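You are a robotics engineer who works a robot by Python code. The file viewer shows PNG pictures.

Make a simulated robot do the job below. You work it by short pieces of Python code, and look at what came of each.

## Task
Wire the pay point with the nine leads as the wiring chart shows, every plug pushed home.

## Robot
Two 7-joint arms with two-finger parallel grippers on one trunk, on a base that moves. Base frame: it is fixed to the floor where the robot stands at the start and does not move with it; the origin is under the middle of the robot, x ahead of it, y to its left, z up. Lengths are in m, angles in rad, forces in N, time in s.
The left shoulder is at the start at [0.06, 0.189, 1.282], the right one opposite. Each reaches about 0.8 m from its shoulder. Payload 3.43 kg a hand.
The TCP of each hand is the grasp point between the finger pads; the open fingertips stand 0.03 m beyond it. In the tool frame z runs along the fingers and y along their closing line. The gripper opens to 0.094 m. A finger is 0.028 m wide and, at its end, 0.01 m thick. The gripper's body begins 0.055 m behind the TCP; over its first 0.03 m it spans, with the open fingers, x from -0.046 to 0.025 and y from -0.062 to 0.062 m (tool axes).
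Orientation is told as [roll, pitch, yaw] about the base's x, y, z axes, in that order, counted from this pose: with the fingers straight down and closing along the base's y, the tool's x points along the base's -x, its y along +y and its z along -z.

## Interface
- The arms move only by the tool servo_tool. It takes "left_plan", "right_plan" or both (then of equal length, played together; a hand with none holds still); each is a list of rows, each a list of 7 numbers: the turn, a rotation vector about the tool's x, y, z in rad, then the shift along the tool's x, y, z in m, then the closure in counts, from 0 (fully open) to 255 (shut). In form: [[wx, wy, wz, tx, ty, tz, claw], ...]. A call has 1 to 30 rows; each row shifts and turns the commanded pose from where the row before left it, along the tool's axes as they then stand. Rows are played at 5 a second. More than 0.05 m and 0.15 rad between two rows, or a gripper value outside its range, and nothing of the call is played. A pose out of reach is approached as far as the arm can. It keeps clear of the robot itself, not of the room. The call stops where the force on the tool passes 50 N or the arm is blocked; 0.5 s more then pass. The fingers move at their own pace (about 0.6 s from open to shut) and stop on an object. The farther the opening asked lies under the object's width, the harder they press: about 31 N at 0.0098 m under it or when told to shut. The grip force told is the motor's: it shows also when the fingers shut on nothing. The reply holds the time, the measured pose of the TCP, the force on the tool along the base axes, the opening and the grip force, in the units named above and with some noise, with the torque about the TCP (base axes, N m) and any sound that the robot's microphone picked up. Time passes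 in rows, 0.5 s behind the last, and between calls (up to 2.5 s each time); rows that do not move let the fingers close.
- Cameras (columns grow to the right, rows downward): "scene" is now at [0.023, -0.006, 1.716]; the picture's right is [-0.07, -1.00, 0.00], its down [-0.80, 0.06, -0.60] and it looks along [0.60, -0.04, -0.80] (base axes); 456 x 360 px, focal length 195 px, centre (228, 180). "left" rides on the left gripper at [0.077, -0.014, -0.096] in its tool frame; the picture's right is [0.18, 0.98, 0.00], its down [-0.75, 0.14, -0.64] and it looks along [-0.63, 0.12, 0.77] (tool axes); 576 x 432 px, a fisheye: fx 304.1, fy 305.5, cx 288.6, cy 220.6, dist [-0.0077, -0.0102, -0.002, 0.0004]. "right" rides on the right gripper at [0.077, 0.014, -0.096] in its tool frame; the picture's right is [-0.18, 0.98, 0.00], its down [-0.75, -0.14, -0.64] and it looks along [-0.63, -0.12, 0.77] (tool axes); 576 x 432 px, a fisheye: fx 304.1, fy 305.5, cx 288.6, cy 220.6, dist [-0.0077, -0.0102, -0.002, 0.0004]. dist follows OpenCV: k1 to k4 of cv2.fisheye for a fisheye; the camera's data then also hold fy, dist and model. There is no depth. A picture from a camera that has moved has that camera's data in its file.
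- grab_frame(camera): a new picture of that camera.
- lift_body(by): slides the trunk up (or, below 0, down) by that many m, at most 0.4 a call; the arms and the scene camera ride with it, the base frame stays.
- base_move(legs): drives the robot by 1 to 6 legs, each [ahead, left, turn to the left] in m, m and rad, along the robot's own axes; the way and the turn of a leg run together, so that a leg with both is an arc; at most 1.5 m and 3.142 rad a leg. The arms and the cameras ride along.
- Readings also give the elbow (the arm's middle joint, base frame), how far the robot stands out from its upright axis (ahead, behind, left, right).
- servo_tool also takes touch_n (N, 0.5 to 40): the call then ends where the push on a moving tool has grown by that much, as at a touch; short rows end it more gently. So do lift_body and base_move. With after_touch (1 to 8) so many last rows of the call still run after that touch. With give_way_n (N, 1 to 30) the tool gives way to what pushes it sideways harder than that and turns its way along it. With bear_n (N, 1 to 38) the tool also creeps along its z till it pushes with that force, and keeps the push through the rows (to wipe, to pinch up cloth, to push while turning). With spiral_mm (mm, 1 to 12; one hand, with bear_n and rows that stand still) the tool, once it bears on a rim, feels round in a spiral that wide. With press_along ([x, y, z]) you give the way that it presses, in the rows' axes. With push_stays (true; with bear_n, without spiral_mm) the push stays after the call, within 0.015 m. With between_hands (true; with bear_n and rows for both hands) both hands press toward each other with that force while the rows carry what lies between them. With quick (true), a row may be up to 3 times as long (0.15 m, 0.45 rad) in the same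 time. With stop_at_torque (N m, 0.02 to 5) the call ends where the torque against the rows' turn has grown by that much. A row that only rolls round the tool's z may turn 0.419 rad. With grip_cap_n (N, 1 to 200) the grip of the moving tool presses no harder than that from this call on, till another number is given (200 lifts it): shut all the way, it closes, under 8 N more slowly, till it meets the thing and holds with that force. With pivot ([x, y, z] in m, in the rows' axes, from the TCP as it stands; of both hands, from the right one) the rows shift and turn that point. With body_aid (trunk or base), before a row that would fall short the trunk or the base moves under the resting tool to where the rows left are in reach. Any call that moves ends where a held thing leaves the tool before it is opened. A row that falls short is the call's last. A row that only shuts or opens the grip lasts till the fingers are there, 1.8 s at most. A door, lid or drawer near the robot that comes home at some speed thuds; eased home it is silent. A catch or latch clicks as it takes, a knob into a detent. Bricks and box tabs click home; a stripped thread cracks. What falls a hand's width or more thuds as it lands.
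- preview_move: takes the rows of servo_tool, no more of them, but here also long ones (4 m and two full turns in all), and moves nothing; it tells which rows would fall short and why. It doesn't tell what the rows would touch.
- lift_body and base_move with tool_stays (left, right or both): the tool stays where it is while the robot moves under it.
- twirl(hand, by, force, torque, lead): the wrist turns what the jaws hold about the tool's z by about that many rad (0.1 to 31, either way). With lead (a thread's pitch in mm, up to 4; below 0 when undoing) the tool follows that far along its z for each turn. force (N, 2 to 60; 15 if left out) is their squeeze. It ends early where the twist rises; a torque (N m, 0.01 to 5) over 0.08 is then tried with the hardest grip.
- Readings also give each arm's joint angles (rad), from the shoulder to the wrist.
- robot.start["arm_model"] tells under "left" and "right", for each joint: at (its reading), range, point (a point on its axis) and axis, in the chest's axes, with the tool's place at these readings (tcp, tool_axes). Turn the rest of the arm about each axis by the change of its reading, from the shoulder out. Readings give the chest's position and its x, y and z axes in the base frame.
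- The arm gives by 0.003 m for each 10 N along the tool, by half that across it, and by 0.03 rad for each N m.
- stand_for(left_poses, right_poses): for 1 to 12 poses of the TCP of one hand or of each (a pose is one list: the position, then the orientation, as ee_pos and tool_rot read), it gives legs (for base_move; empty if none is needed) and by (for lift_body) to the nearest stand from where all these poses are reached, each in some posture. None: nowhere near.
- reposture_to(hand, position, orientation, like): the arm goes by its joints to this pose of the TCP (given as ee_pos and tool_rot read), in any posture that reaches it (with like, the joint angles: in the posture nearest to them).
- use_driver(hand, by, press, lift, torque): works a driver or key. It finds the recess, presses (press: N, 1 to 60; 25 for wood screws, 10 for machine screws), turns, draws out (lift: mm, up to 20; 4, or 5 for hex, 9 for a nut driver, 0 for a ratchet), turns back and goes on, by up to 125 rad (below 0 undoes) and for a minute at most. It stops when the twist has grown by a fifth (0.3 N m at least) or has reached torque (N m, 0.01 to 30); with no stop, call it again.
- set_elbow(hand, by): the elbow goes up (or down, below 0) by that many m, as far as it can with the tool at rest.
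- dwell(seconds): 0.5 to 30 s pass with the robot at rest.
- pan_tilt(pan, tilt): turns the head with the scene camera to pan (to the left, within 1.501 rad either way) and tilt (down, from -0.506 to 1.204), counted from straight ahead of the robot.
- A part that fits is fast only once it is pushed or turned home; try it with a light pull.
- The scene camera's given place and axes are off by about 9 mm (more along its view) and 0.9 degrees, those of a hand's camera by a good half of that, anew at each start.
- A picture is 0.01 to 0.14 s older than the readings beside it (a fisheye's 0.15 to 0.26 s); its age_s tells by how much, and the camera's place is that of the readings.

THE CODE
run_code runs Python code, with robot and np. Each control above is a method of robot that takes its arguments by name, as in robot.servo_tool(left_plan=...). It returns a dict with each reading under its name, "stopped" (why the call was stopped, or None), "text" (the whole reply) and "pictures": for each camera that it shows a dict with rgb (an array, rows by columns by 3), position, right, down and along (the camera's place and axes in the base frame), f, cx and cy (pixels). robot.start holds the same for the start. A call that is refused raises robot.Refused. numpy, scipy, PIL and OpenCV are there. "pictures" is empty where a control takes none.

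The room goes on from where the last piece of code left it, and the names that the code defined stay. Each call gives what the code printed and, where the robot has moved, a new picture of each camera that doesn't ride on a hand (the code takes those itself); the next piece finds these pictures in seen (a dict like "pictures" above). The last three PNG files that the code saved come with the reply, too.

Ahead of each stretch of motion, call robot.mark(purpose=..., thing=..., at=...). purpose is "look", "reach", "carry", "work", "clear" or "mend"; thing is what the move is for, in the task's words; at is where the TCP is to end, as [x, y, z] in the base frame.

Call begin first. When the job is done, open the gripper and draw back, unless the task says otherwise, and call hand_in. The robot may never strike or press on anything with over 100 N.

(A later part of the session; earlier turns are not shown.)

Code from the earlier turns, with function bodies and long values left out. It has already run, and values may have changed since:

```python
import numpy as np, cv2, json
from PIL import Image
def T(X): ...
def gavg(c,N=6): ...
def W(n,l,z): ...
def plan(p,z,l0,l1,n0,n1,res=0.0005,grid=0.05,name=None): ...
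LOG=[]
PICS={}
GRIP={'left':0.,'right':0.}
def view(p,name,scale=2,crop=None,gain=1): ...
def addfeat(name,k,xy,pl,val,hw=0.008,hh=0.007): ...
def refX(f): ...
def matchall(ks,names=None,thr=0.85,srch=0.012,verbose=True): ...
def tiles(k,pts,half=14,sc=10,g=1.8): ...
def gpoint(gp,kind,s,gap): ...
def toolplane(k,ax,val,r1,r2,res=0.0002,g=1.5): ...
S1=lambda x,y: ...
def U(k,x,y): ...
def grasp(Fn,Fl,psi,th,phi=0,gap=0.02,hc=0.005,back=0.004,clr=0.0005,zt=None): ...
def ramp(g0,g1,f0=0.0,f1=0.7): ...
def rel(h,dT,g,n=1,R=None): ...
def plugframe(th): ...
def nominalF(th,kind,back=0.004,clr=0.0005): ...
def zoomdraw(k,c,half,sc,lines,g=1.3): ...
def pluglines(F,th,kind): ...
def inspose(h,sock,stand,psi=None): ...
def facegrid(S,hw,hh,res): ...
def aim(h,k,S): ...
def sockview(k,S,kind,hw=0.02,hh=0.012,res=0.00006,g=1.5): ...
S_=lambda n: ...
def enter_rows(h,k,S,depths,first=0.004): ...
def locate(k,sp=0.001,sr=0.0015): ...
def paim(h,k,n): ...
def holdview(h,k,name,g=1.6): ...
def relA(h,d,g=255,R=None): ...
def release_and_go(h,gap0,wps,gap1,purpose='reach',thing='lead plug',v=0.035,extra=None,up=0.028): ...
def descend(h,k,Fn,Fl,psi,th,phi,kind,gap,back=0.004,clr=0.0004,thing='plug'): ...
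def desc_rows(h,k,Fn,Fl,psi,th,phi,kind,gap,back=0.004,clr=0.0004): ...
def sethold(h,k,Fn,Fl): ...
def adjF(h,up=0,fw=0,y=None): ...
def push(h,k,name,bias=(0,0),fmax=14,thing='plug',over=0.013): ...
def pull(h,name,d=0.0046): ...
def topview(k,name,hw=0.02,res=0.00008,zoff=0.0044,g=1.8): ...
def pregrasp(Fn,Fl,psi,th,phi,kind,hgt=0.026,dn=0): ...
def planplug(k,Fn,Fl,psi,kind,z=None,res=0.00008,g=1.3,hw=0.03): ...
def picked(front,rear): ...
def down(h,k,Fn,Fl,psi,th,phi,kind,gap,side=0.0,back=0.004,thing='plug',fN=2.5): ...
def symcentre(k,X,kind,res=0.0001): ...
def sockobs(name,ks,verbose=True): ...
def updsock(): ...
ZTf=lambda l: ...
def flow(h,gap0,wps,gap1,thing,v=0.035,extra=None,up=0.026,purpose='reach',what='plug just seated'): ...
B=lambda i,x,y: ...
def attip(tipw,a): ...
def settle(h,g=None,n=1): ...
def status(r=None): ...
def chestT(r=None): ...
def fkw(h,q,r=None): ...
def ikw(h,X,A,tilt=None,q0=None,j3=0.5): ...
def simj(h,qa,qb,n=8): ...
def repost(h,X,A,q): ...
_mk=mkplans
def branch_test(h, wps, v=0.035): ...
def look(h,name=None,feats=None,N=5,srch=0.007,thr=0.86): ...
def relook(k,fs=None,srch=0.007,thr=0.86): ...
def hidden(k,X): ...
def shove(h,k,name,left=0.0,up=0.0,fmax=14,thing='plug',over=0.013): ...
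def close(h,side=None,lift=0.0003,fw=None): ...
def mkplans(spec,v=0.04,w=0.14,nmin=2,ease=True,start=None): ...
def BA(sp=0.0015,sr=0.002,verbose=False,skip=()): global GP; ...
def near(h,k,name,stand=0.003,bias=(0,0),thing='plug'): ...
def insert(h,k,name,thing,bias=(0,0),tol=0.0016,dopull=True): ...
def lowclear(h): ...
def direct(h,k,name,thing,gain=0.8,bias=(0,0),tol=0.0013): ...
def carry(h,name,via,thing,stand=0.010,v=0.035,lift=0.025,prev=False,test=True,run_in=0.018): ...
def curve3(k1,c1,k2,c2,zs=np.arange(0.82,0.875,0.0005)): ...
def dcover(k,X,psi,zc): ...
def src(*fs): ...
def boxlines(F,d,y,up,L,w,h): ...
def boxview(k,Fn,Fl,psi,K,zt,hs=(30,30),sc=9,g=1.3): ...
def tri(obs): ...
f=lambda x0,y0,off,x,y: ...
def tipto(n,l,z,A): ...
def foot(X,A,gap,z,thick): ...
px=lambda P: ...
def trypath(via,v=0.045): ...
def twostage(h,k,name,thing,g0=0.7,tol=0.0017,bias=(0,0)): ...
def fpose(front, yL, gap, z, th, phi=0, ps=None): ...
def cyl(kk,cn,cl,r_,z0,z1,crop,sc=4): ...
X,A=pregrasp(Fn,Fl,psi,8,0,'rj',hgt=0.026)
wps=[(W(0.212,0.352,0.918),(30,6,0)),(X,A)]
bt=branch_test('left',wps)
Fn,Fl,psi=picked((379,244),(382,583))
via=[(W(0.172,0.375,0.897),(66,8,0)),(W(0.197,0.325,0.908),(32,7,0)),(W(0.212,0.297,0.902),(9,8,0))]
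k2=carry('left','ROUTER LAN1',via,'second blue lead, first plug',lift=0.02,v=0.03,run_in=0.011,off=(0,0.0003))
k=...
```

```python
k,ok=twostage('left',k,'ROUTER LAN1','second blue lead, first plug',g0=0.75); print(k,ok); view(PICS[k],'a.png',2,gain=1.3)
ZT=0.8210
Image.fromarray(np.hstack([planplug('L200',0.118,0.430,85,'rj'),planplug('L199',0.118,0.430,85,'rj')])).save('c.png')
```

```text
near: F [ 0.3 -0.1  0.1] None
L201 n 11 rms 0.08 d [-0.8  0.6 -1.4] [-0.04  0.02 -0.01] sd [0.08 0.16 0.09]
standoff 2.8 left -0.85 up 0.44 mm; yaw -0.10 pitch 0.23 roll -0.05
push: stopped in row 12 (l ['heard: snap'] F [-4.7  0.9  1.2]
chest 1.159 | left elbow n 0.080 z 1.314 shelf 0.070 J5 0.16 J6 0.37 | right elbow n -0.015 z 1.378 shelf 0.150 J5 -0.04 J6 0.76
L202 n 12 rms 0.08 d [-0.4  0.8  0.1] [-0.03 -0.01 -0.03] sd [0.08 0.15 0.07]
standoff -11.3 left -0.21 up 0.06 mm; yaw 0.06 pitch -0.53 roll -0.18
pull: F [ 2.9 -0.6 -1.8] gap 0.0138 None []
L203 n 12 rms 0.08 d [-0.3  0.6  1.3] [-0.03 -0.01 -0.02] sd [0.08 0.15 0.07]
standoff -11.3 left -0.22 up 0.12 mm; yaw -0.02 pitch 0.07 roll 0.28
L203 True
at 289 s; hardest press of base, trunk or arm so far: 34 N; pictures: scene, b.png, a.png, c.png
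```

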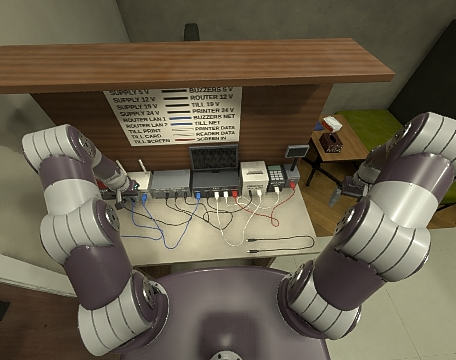

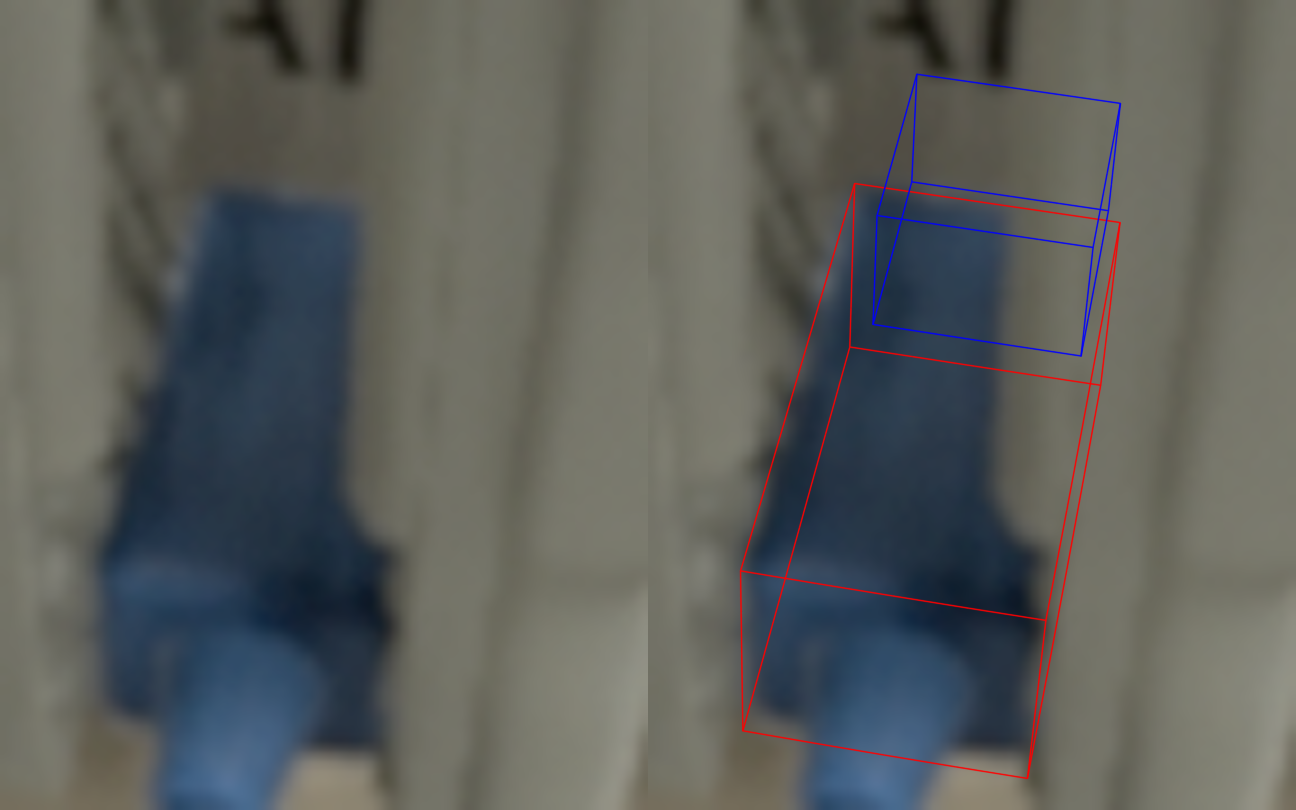

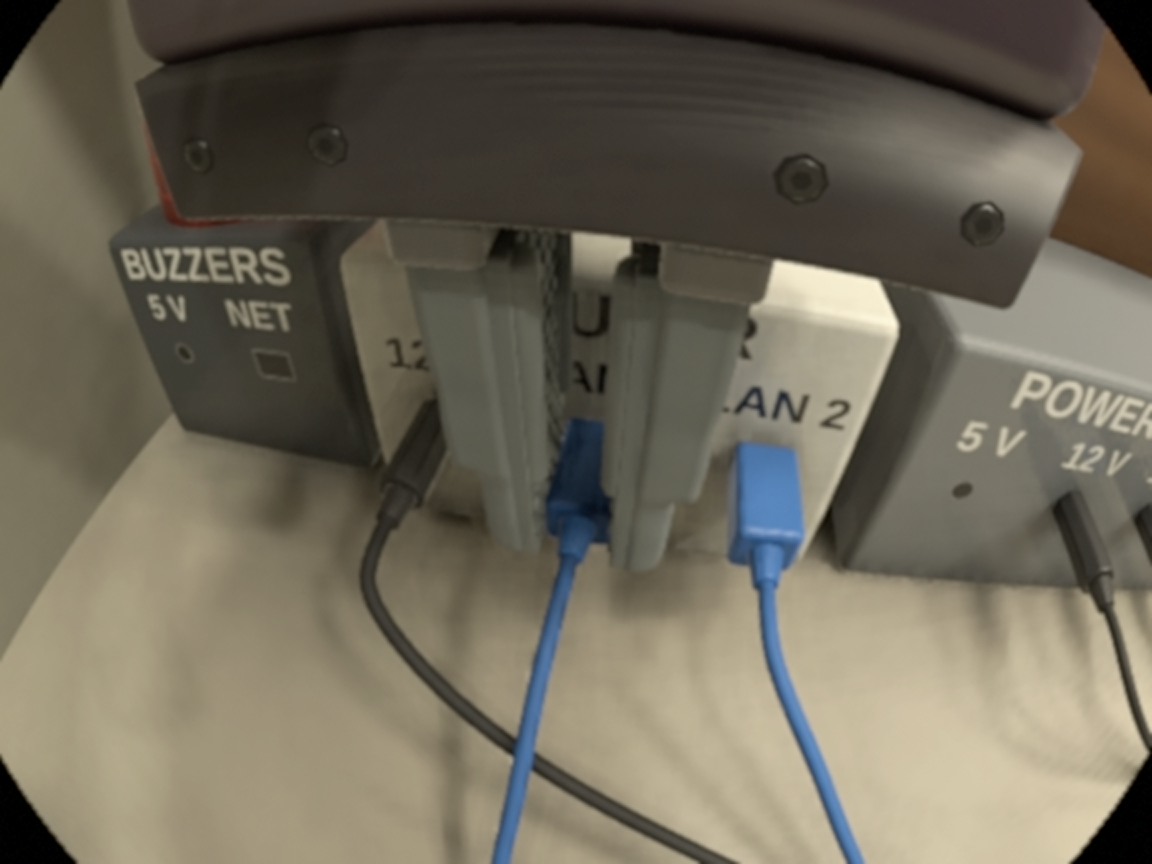

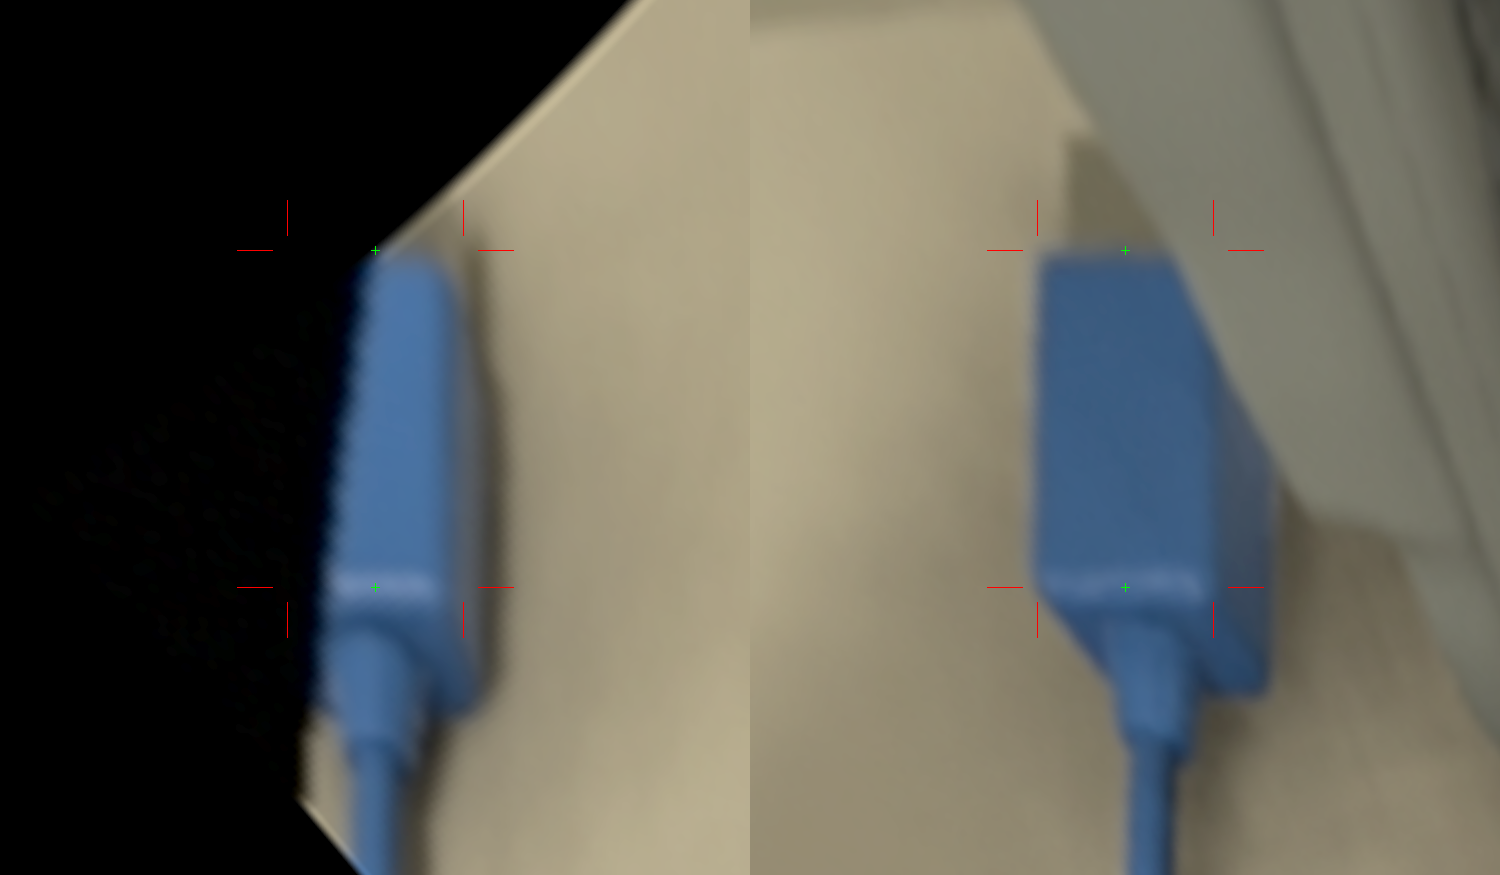

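```python
Fn,Fl,psi=0.1178,0.4295,84.5
X,A=pregrasp(Fn,Fl,psi,17,0,'rj',hgt=0.026); print(T(X))
wps=[(W(0.205,0.315,0.922),(32,7,0)),(W(0.148,0.368,0.905),(70,11,0)),(X,A)]
bt=branch_test('left',wps); print(bt)
if 'every row' in bt[1]:
    r=flow('left',0.0228,wps,0.023,'second blue lead, second plug',v=0.035,what='blue plug in ROUTER LAN 1')
    if r:
        status(); k=look('left'); view(PICS[k],'a.png',2,gain=1.3); Image.fromarray(planplug(k,Fn,Fl,psi,'rj')).save('b.png')
```

```text
[0.1146 0.3959 0.8791]
(13, 'every row is in reach')
opened: gap 0.0229 F [0.1, 0.1, -0.7] None
left pos [0.1113 0.3963 0.8763] ang [84.7 16.7 -0.3] F [ 0.6 -0.1  0.5] gap 0.0229 grip 0.1 q [0.679, 0.503, 0.73, 1.576, -1.04, 0.239, 1.806]
t 293.0 stopped None ["left joints allow a turn about the tool's z of: [5.411, -1.745]", 'hardest press of base, trunk or arm so far: 34 N', 'stops so far: 1']
chest z 1.1581
chest 1.158 | left elbow n 0.011 z 1.316 shelf 0.133 J5 -1.04 J6 0.24 | right elbow n -0.015 z 1.376 shelf 0.150 J5 -0.04 J6 0.76
L204 n 1 rms 0.03 d [-0.5  0.5 -0.4] [0.   0.01 0.01] sd [0.93 0.4  0.45]
at 293 s; hardest press of base, trunk or arm so far: 34 N; pictures: scene, a.png, b.png
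```

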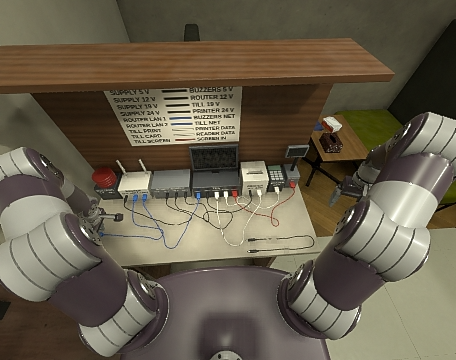

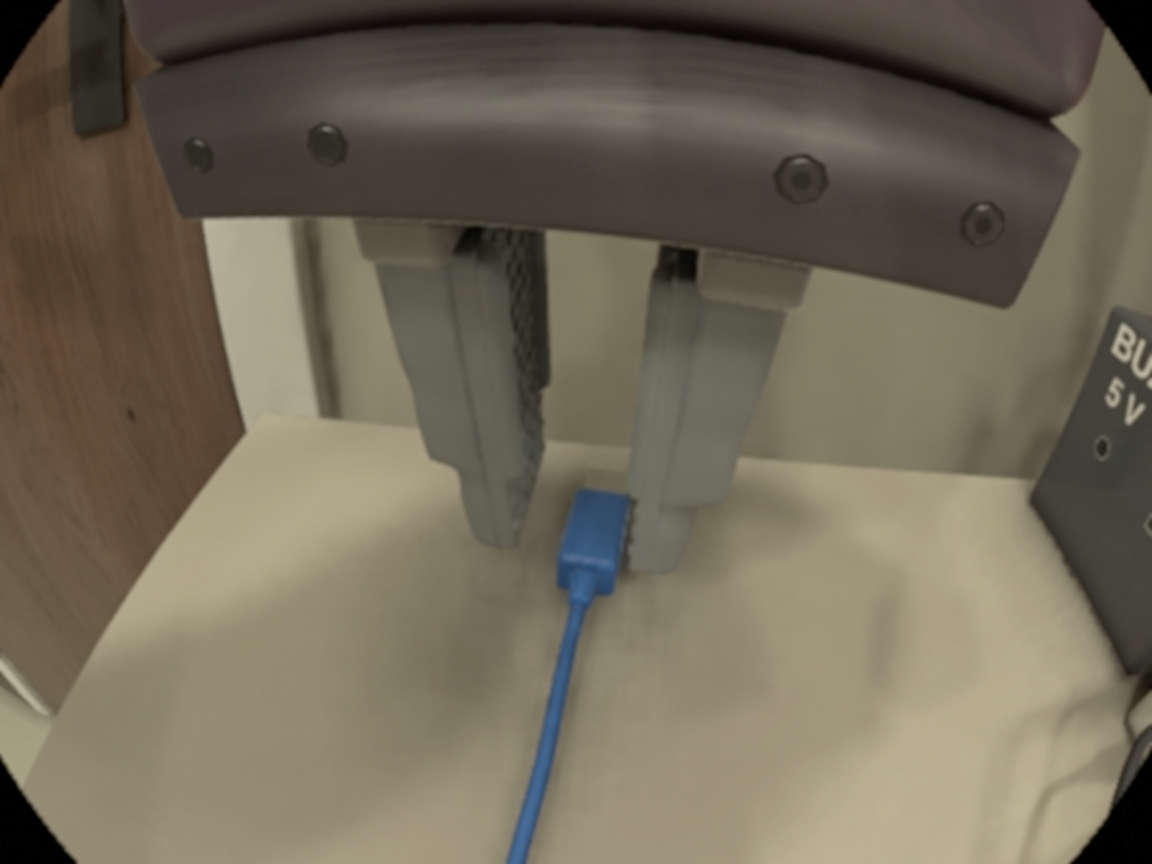

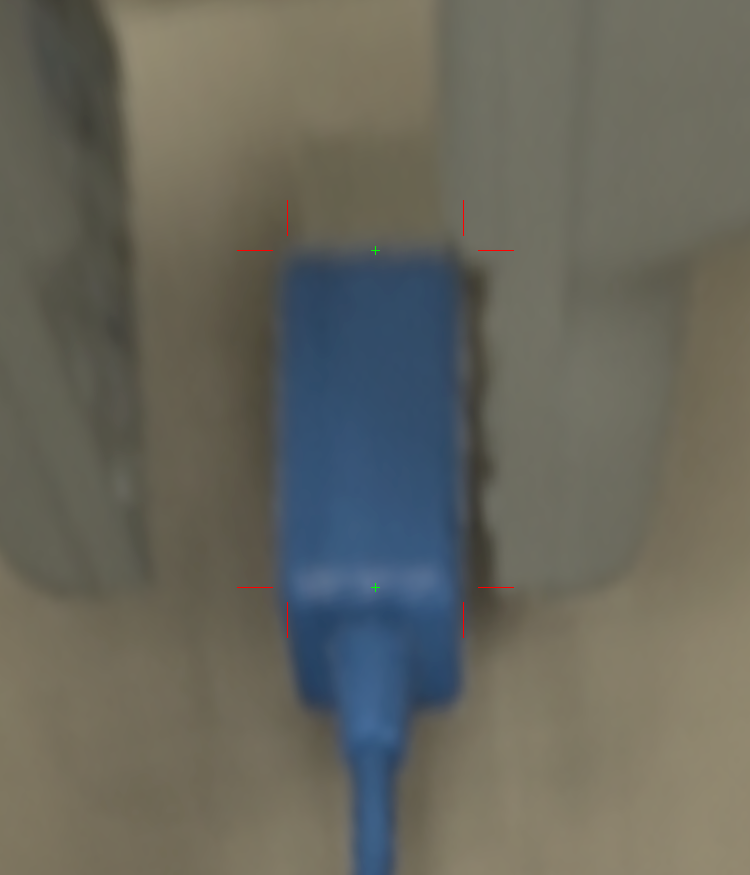

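```python
print('elbow',T(LOG[-1]['left_elbow']))
Fn,Fl,psi=picked((370,250),(369,590))
k2=down('left',k,Fn,Fl,psi,17,0,'rj',0.023,back=0.0045,thing='second blue lead, second plug')
if k2:
    k=k2
    if lowclear('left')<0.0035: k=close('left'); view(PICS[k],'a.png',2,gain=1.3)
print('elbow',T(LOG[-1]['left_elbow']))
```

```text
elbow [0.0112 0.2617 1.316 ]
F [0.1174 0.4295 0.833 ] psi 84.3 len 0.0272
down: stopped in row 8 (left hand):  reading-target [-0.2 -0.1 -0.5] F [0.2, -0.2, 0.6] q [0.684, 0.552, 0.798, 1.47, -1.093, 0.236, 1.848]
no features
seen-target [ 0.6 -0.5 -0.6] tips over counter -0.6 mm ang [84.3 16.9 -0.1]
fw 0.0 side 0.0 gap 0.0139 grip 31.9 F [0.1, -0.4, 0.1] None
no features
vision-nominal: fw 1.1 up 0.6 side 1.7
elbow [0.0143 0.2675 1.2961]
at 296 s; hardest press of base, trunk or arm so far: 34 N; pictures: scene, b.png, a.png
```

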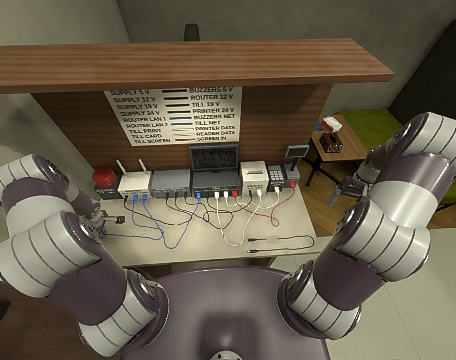

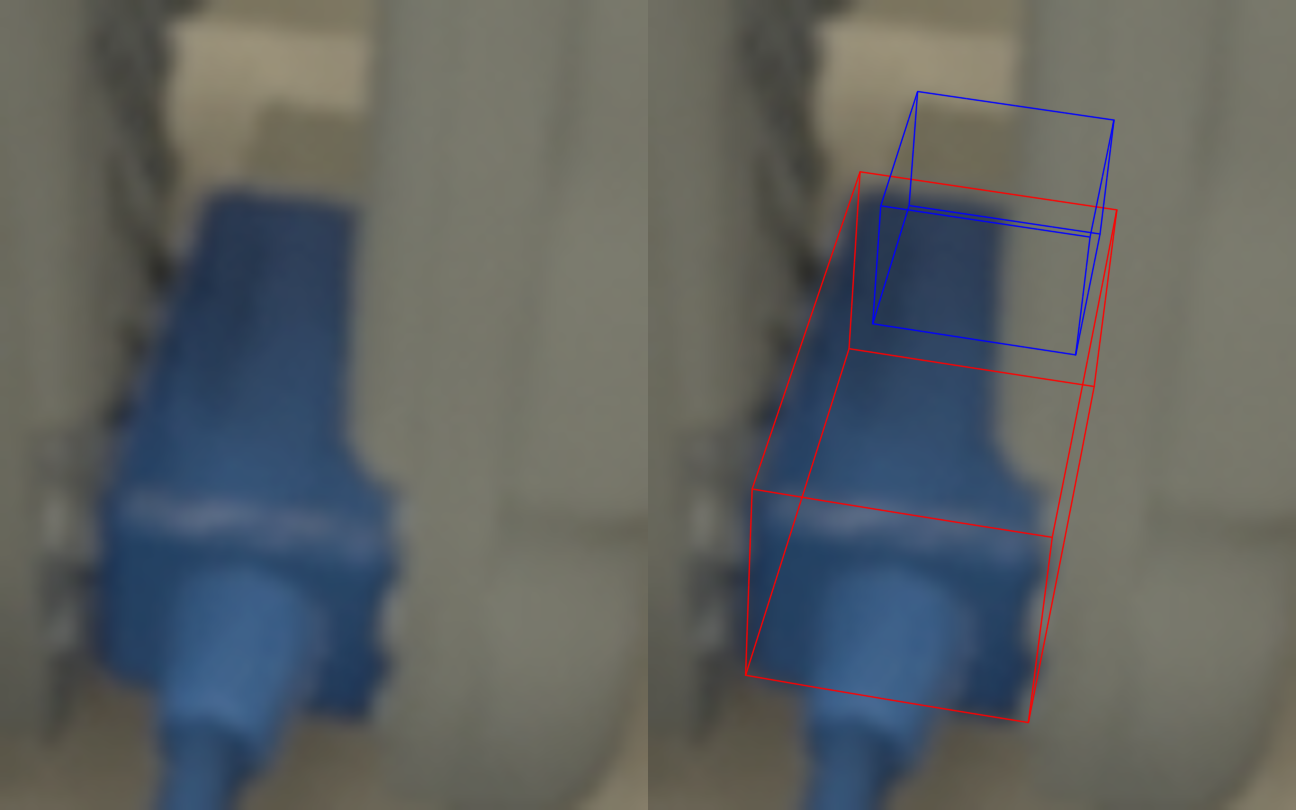

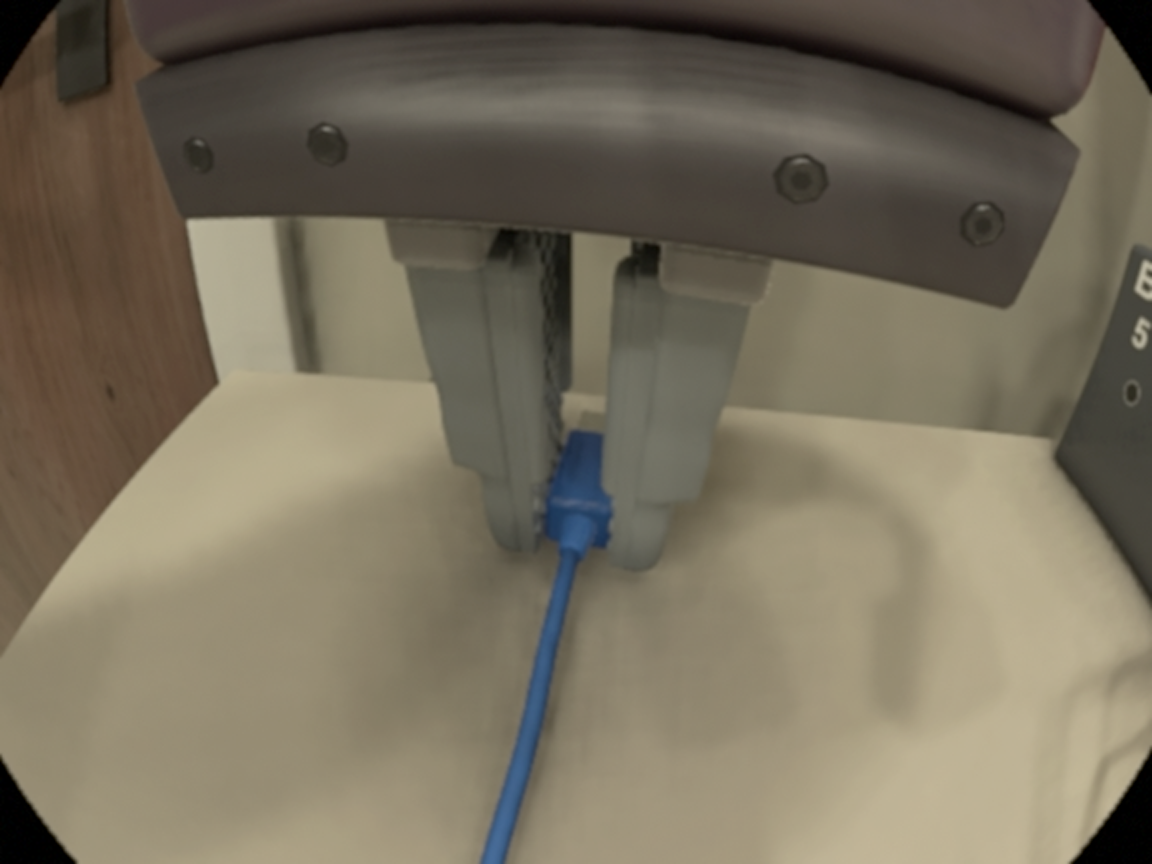

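```python
adjF('left',up=-0.0003,fw=-0.0009)
via=[(W(0.155,0.398,0.892),(64,12,0)),(W(0.20,0.393,0.895),(24,13,0))]
k2=carry('left','BUZZERS NET',via,'second blue lead, second plug',lift=0.02,v=0.03,run_in=0.014,off=(0.0003,0.0003))
if k2: k=k2
```

```text
left pos [0.2337 0.3929 0.8896] ang [ 0.7 16.8  0.1] F [-0.3 -0.2  0.5] gap 0.0139 grip 30.7 q [0.679, 0.937, 0.096, 1.593, 0.588, 0.328, -1.203]
t 299.8 stopped None ["left joints allow a turn about the tool's z of: [1.92, -4.189]", 'hardest press of base, trunk or arm so far: 34 N', 'stops so far: 1']
chest 1.158 | left elbow n 0.044 z 1.308 shelf 0.105 J5 0.59 J6 0.33 | right elbow n -0.015 z 1.376 shelf 0.150 J5 -0.04 J6 0.76
L207 n 5 rms 0.13 d [-1.2  0.6  0.6] [-0.04  0.01 -0.02] sd [0.32 0.32 0.23]
standoff 11.1 left 0.90 up 0.91 mm; yaw -0.19 pitch 0.03 roll 0.05
at 300 s; hardest press of base, trunk or arm so far: 34 N; pictures: scene, a.png, b.png, c.png
```

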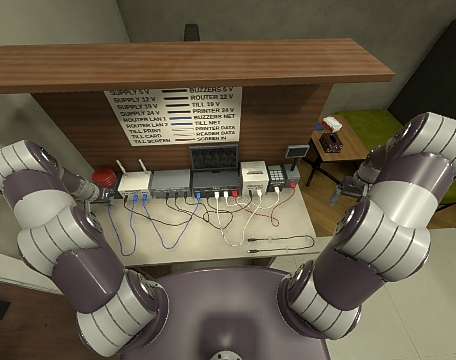

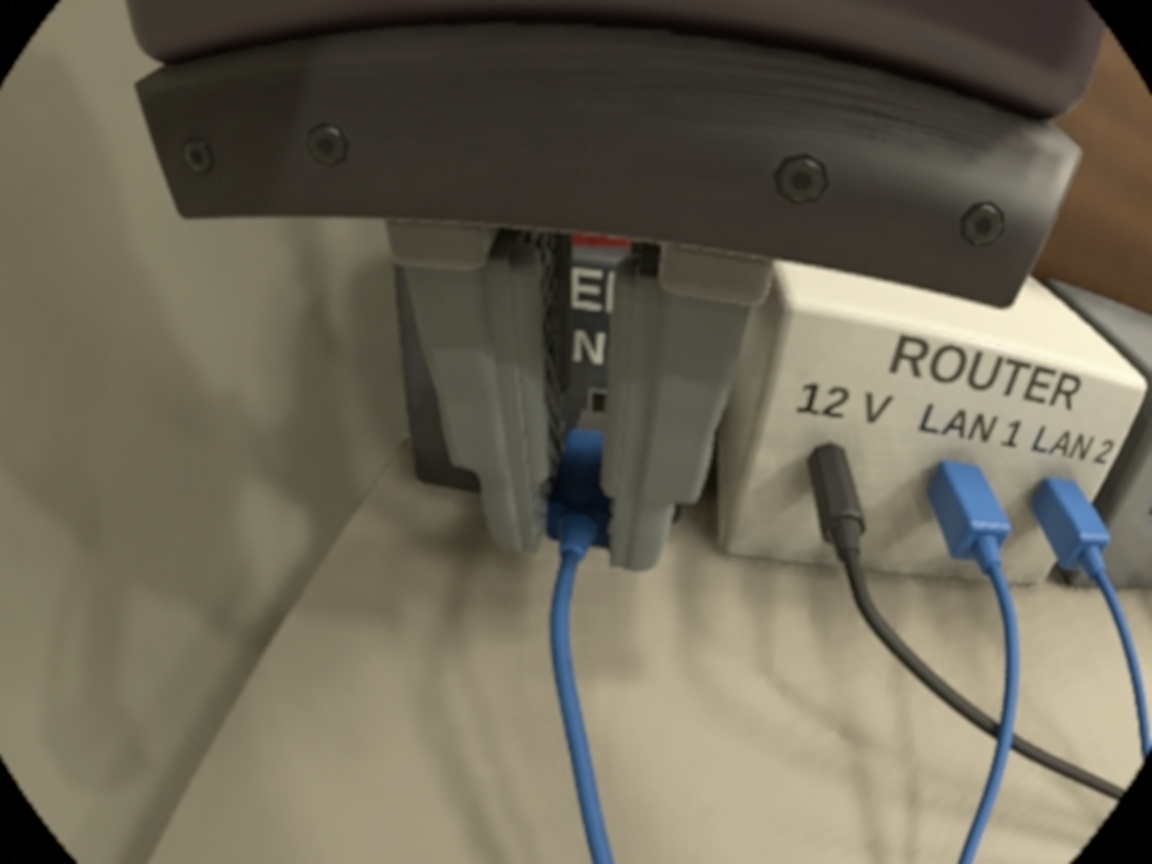

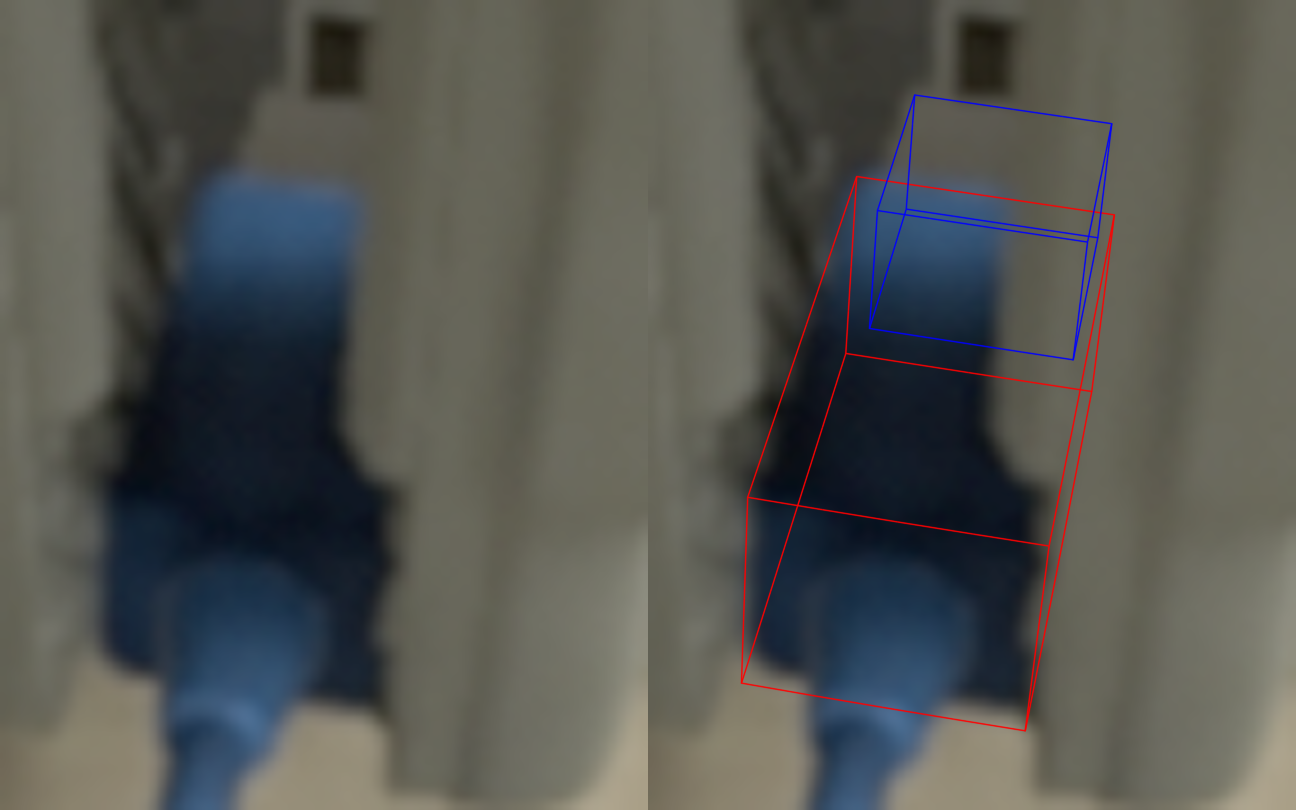

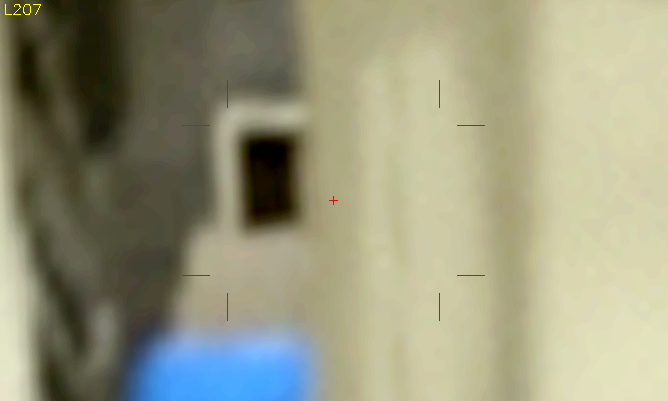

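```python
adjF('left',up=0.0003)
k,ok=twostage('left',k,'BUZZERS NET','second blue lead, second plug',g0=0.75,bias=(-0.0003,0)); print(k,ok); view(PICS[k],'a.png',2,gain=1.3)
ps=gavg('scene',10); plan(ps,0.825,0.52,-0.55,-0.05,0.33,0.0008,name='c.png');
```

```text
near: F [-0.1 -0.2 -0.5] None
L208 n 5 rms 0.14 d [-1.3  0.8  0.8] [-0.03  0.01 -0.03] sd [0.3  0.31 0.22]
standoff 2.4 left -1.26 up 0.09 mm; yaw -0.22 pitch 0.00 roll 0.01
push: stopped in row 12 (l ['heard: snap'] F [-3.7  2.1  2.6]
chest 1.158 | left elbow n 0.055 z 1.295 shelf 0.102 J5 0.49 J6 0.36 | right elbow n -0.015 z 1.379 shelf 0.150 J5 -0.04 J6 0.76
L209 n 4 rms 0.18 d [-1.3  0.7  0.4] [-0.03  0.01 -0.02] sd [0.29 0.32 0.24]
standoff -10.5 left -0.30 up 0.77 mm; yaw -0.07 pitch -0.17 roll 0.18
pull: F [3.  0.  1.5] gap 0.0139 None []
L210 n 4 rms 0.18 d [-0.2  0.   1.8] [-0.05  0.01 -0.  ] sd [0.28 0.32 0.24]
standoff -10.5 left -0.28 up 0.82 mm; yaw -0.14 pitch 0.39 roll 0.22
L210 True
at 305 s; hardest press of base, trunk or arm so far: 34 N; pictures: scene, b.png, a.png, c.png
```

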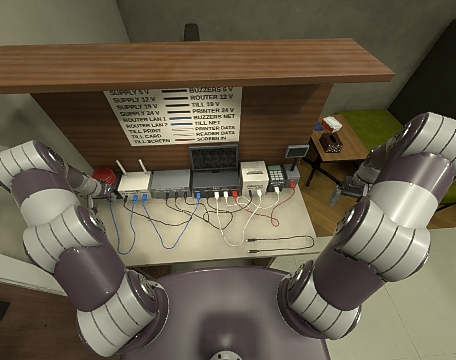

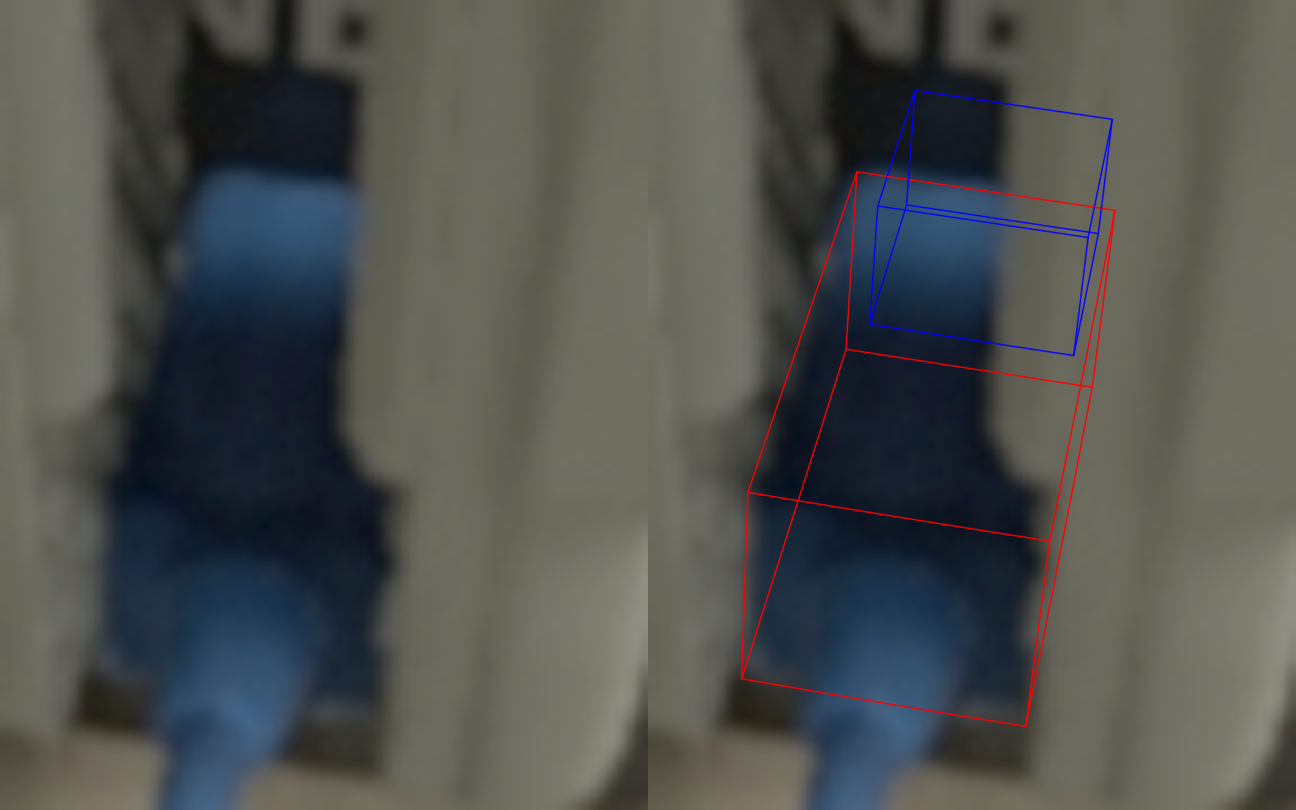

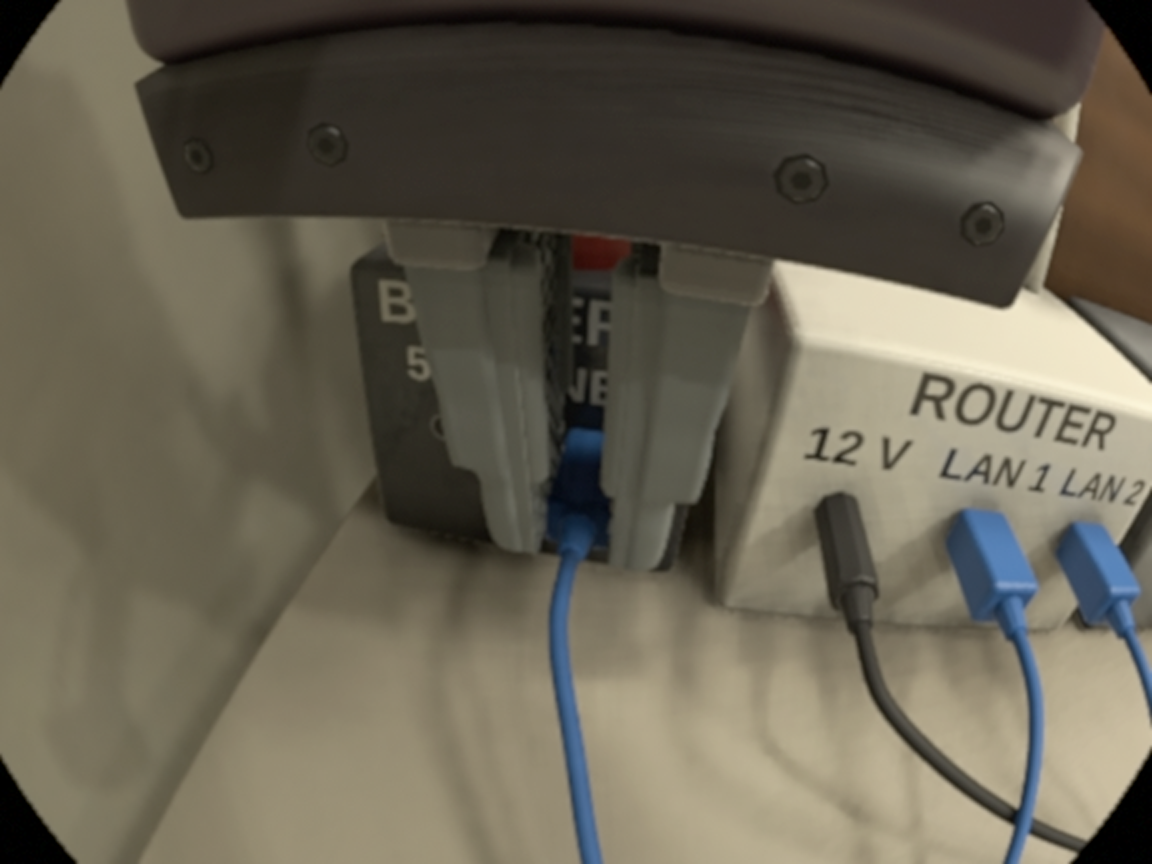

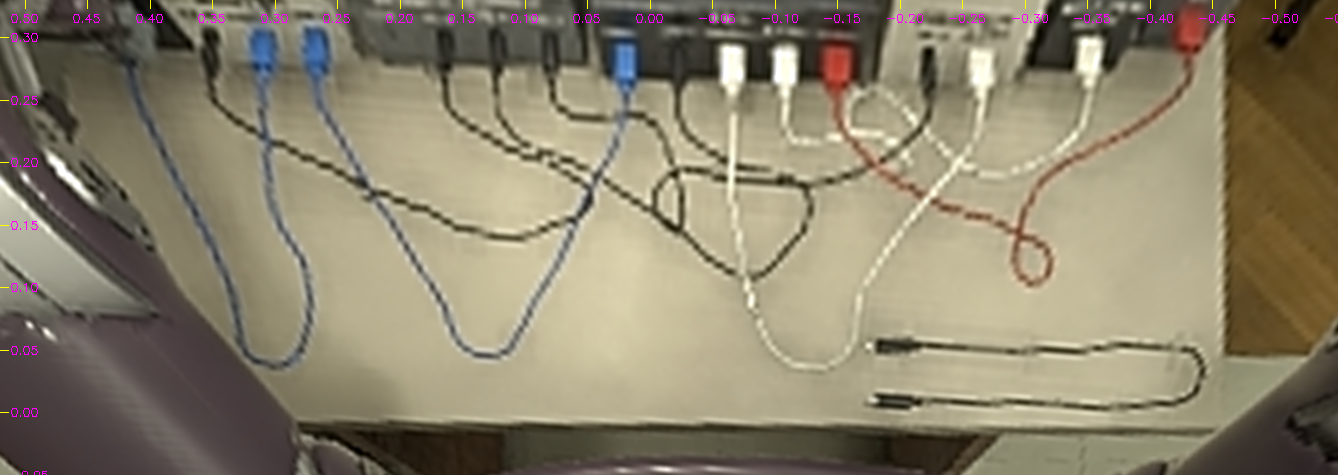

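```python
ZT=0.8205
Fn,Fl,psi=0.012,-0.179,89
X,A=pregrasp(Fn,Fl,psi,7,2,'dc',hgt=0.03); print(T(X))
wps=[(W(0.205,0.335,0.932),(12,8,0)),(W(0.192,0.13,0.94),(44,3,0)),(W(0.115,-0.10,0.93),(77,5,2)),(X,A)]
bt=branch_test('left',wps,v=0.045); print(bt)
# the descent too
pl=_mk({'left':(wps,GRIP['left'])},0.045)['left_plan']
print(robot.preview_move(left_plan=pl+[[0,0,0,0,0,0.033,200],[0,0,-0.08,0,0,0,200]])['text'][:300])
```

```text
[ 0.0135 -0.2042  0.8827]
(17, 'every row is in reach')
every row is in reach
at 305 s; hardest press of base, trunk or arm so far: 34 N; pictures: scene
```

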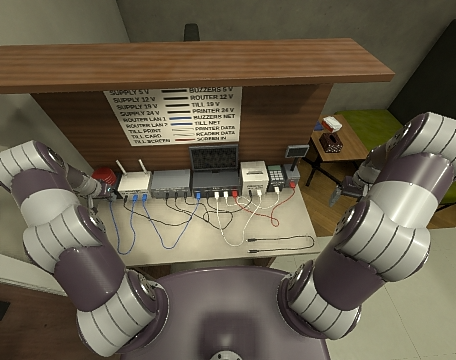

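```python
r=flow('left',0.0228,wps,0.0195,'last black lead, first plug',v=0.045,what='blue plug in BUZZERS NET')
if r:
    status(); k=look('left'); view(PICS[k],'a.png',2,gain=1.3); Image.fromarray(planplug(k,Fn,Fl,psi,'dc',z=ZT+0.0055)).save('b.png')
```

```text
opened: gap 0.0229 F [0.4, 0.0, 0.2] None
left pos [ 0.0141 -0.2061  0.8839] ang [89.3  6.8  2.3] F [0.  0.8 0.5] gap 0.0199 grip 0.1 q [-1.042, 0.782, 0.223, 1.763, -0.058, 0.496, 2.658]
t 311.5 stopped None ["left joints allow a turn about the tool's z of: [1.047, -0.349]", 'hardest press of base, trunk or arm so far: 34 N', 'stops so far: 1']
chest z 1.1579
chest 1.158 | left elbow n -0.043 z 1.328 shelf 0.183 J5 -0.06 J6 0.50 | right elbow n -0.013 z 1.377 shelf 0.148 J5 -0.04 J6 0.76
L211 n 3 rms 0.06 d [-0.3  0.4  0.6] [ 0.01 -0.02  0.02] sd [0.88 0.61 0.5 ]
at 312 s; hardest press of base, trunk or arm so far: 34 N; pictures: scene, a.png, b.png
```

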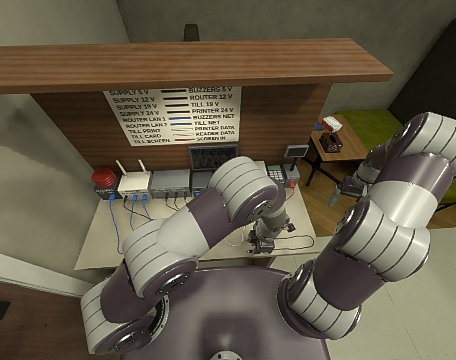

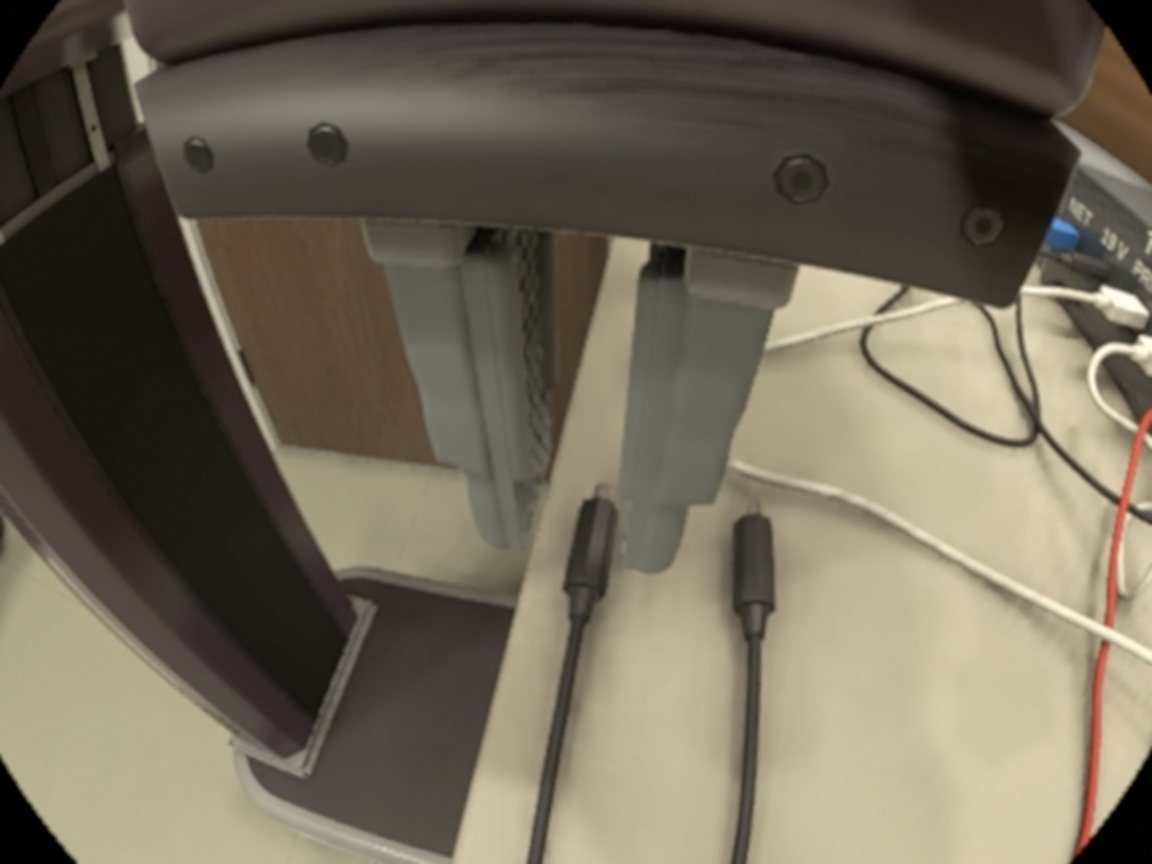

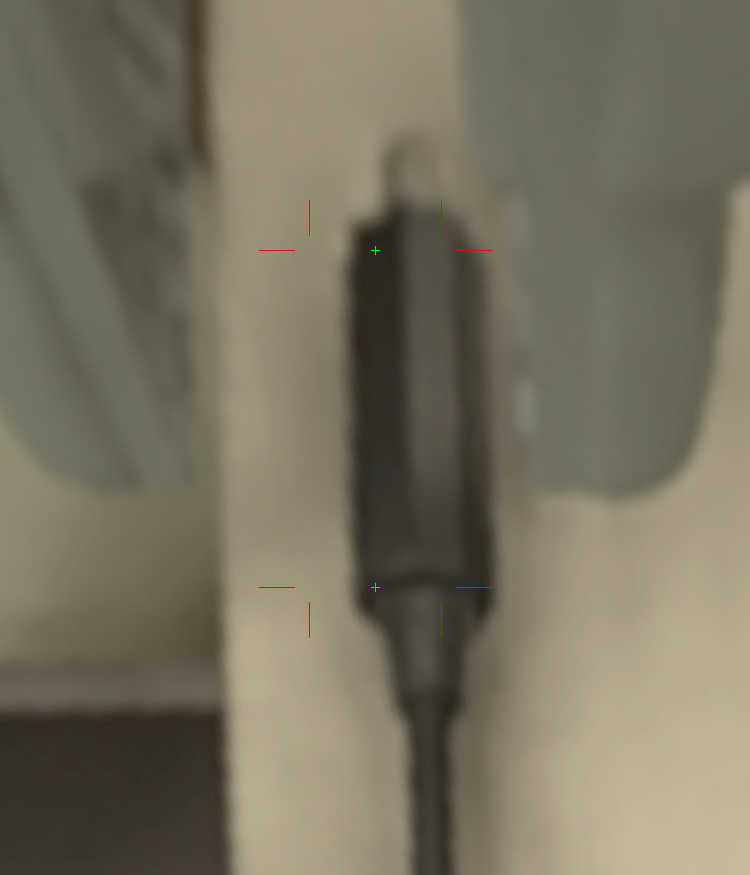

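```python
Fn,Fl,psi=picked((414,252),(426,600))
k2=down('left',k,Fn,Fl,psi,7,0,'dc',0.0199,thing='last black lead, first plug')
if k2:
    k=k2
    if lowclear('left')<0.0035: k=close('left'); view(PICS[k],'a.png',2,gain=1.3)
```

```text
F [ 0.0151 -0.1792  0.826 ] psi 91.0 len 0.0279
down: stopped in row 7 (left hand):  reading-target [-1.3  0.  -0.3] F [-0.7, 0.1, 0.2] q [-1.054, 0.84, 0.269, 1.744, -0.155, 0.405, 2.791]
L212 n 1 rms 0.04 d [-0.6  0.5  0.2] [ 0.   -0.01  0.03] sd [0.93 0.7  0.52]
seen-target [-1.5  1.   0.1] tips over counter 0.1 mm ang [90.8  7.3 -0. ]
fw 0.0 side 0.0 gap 0.0104 grip 31.0 F [-0.6, -0.4, 0.4] None
L213 n 1 rms 0.05 d [-0.4  0.2 -0.8] [-0.01  0.03  0.02] sd [0.91 0.67 0.53]
vision-nominal: fw -2.3 up 0.1 side 0.2
at 315 s; hardest press of base, trunk or arm so far: 34 N; pictures: scene, b.png, a.png
```

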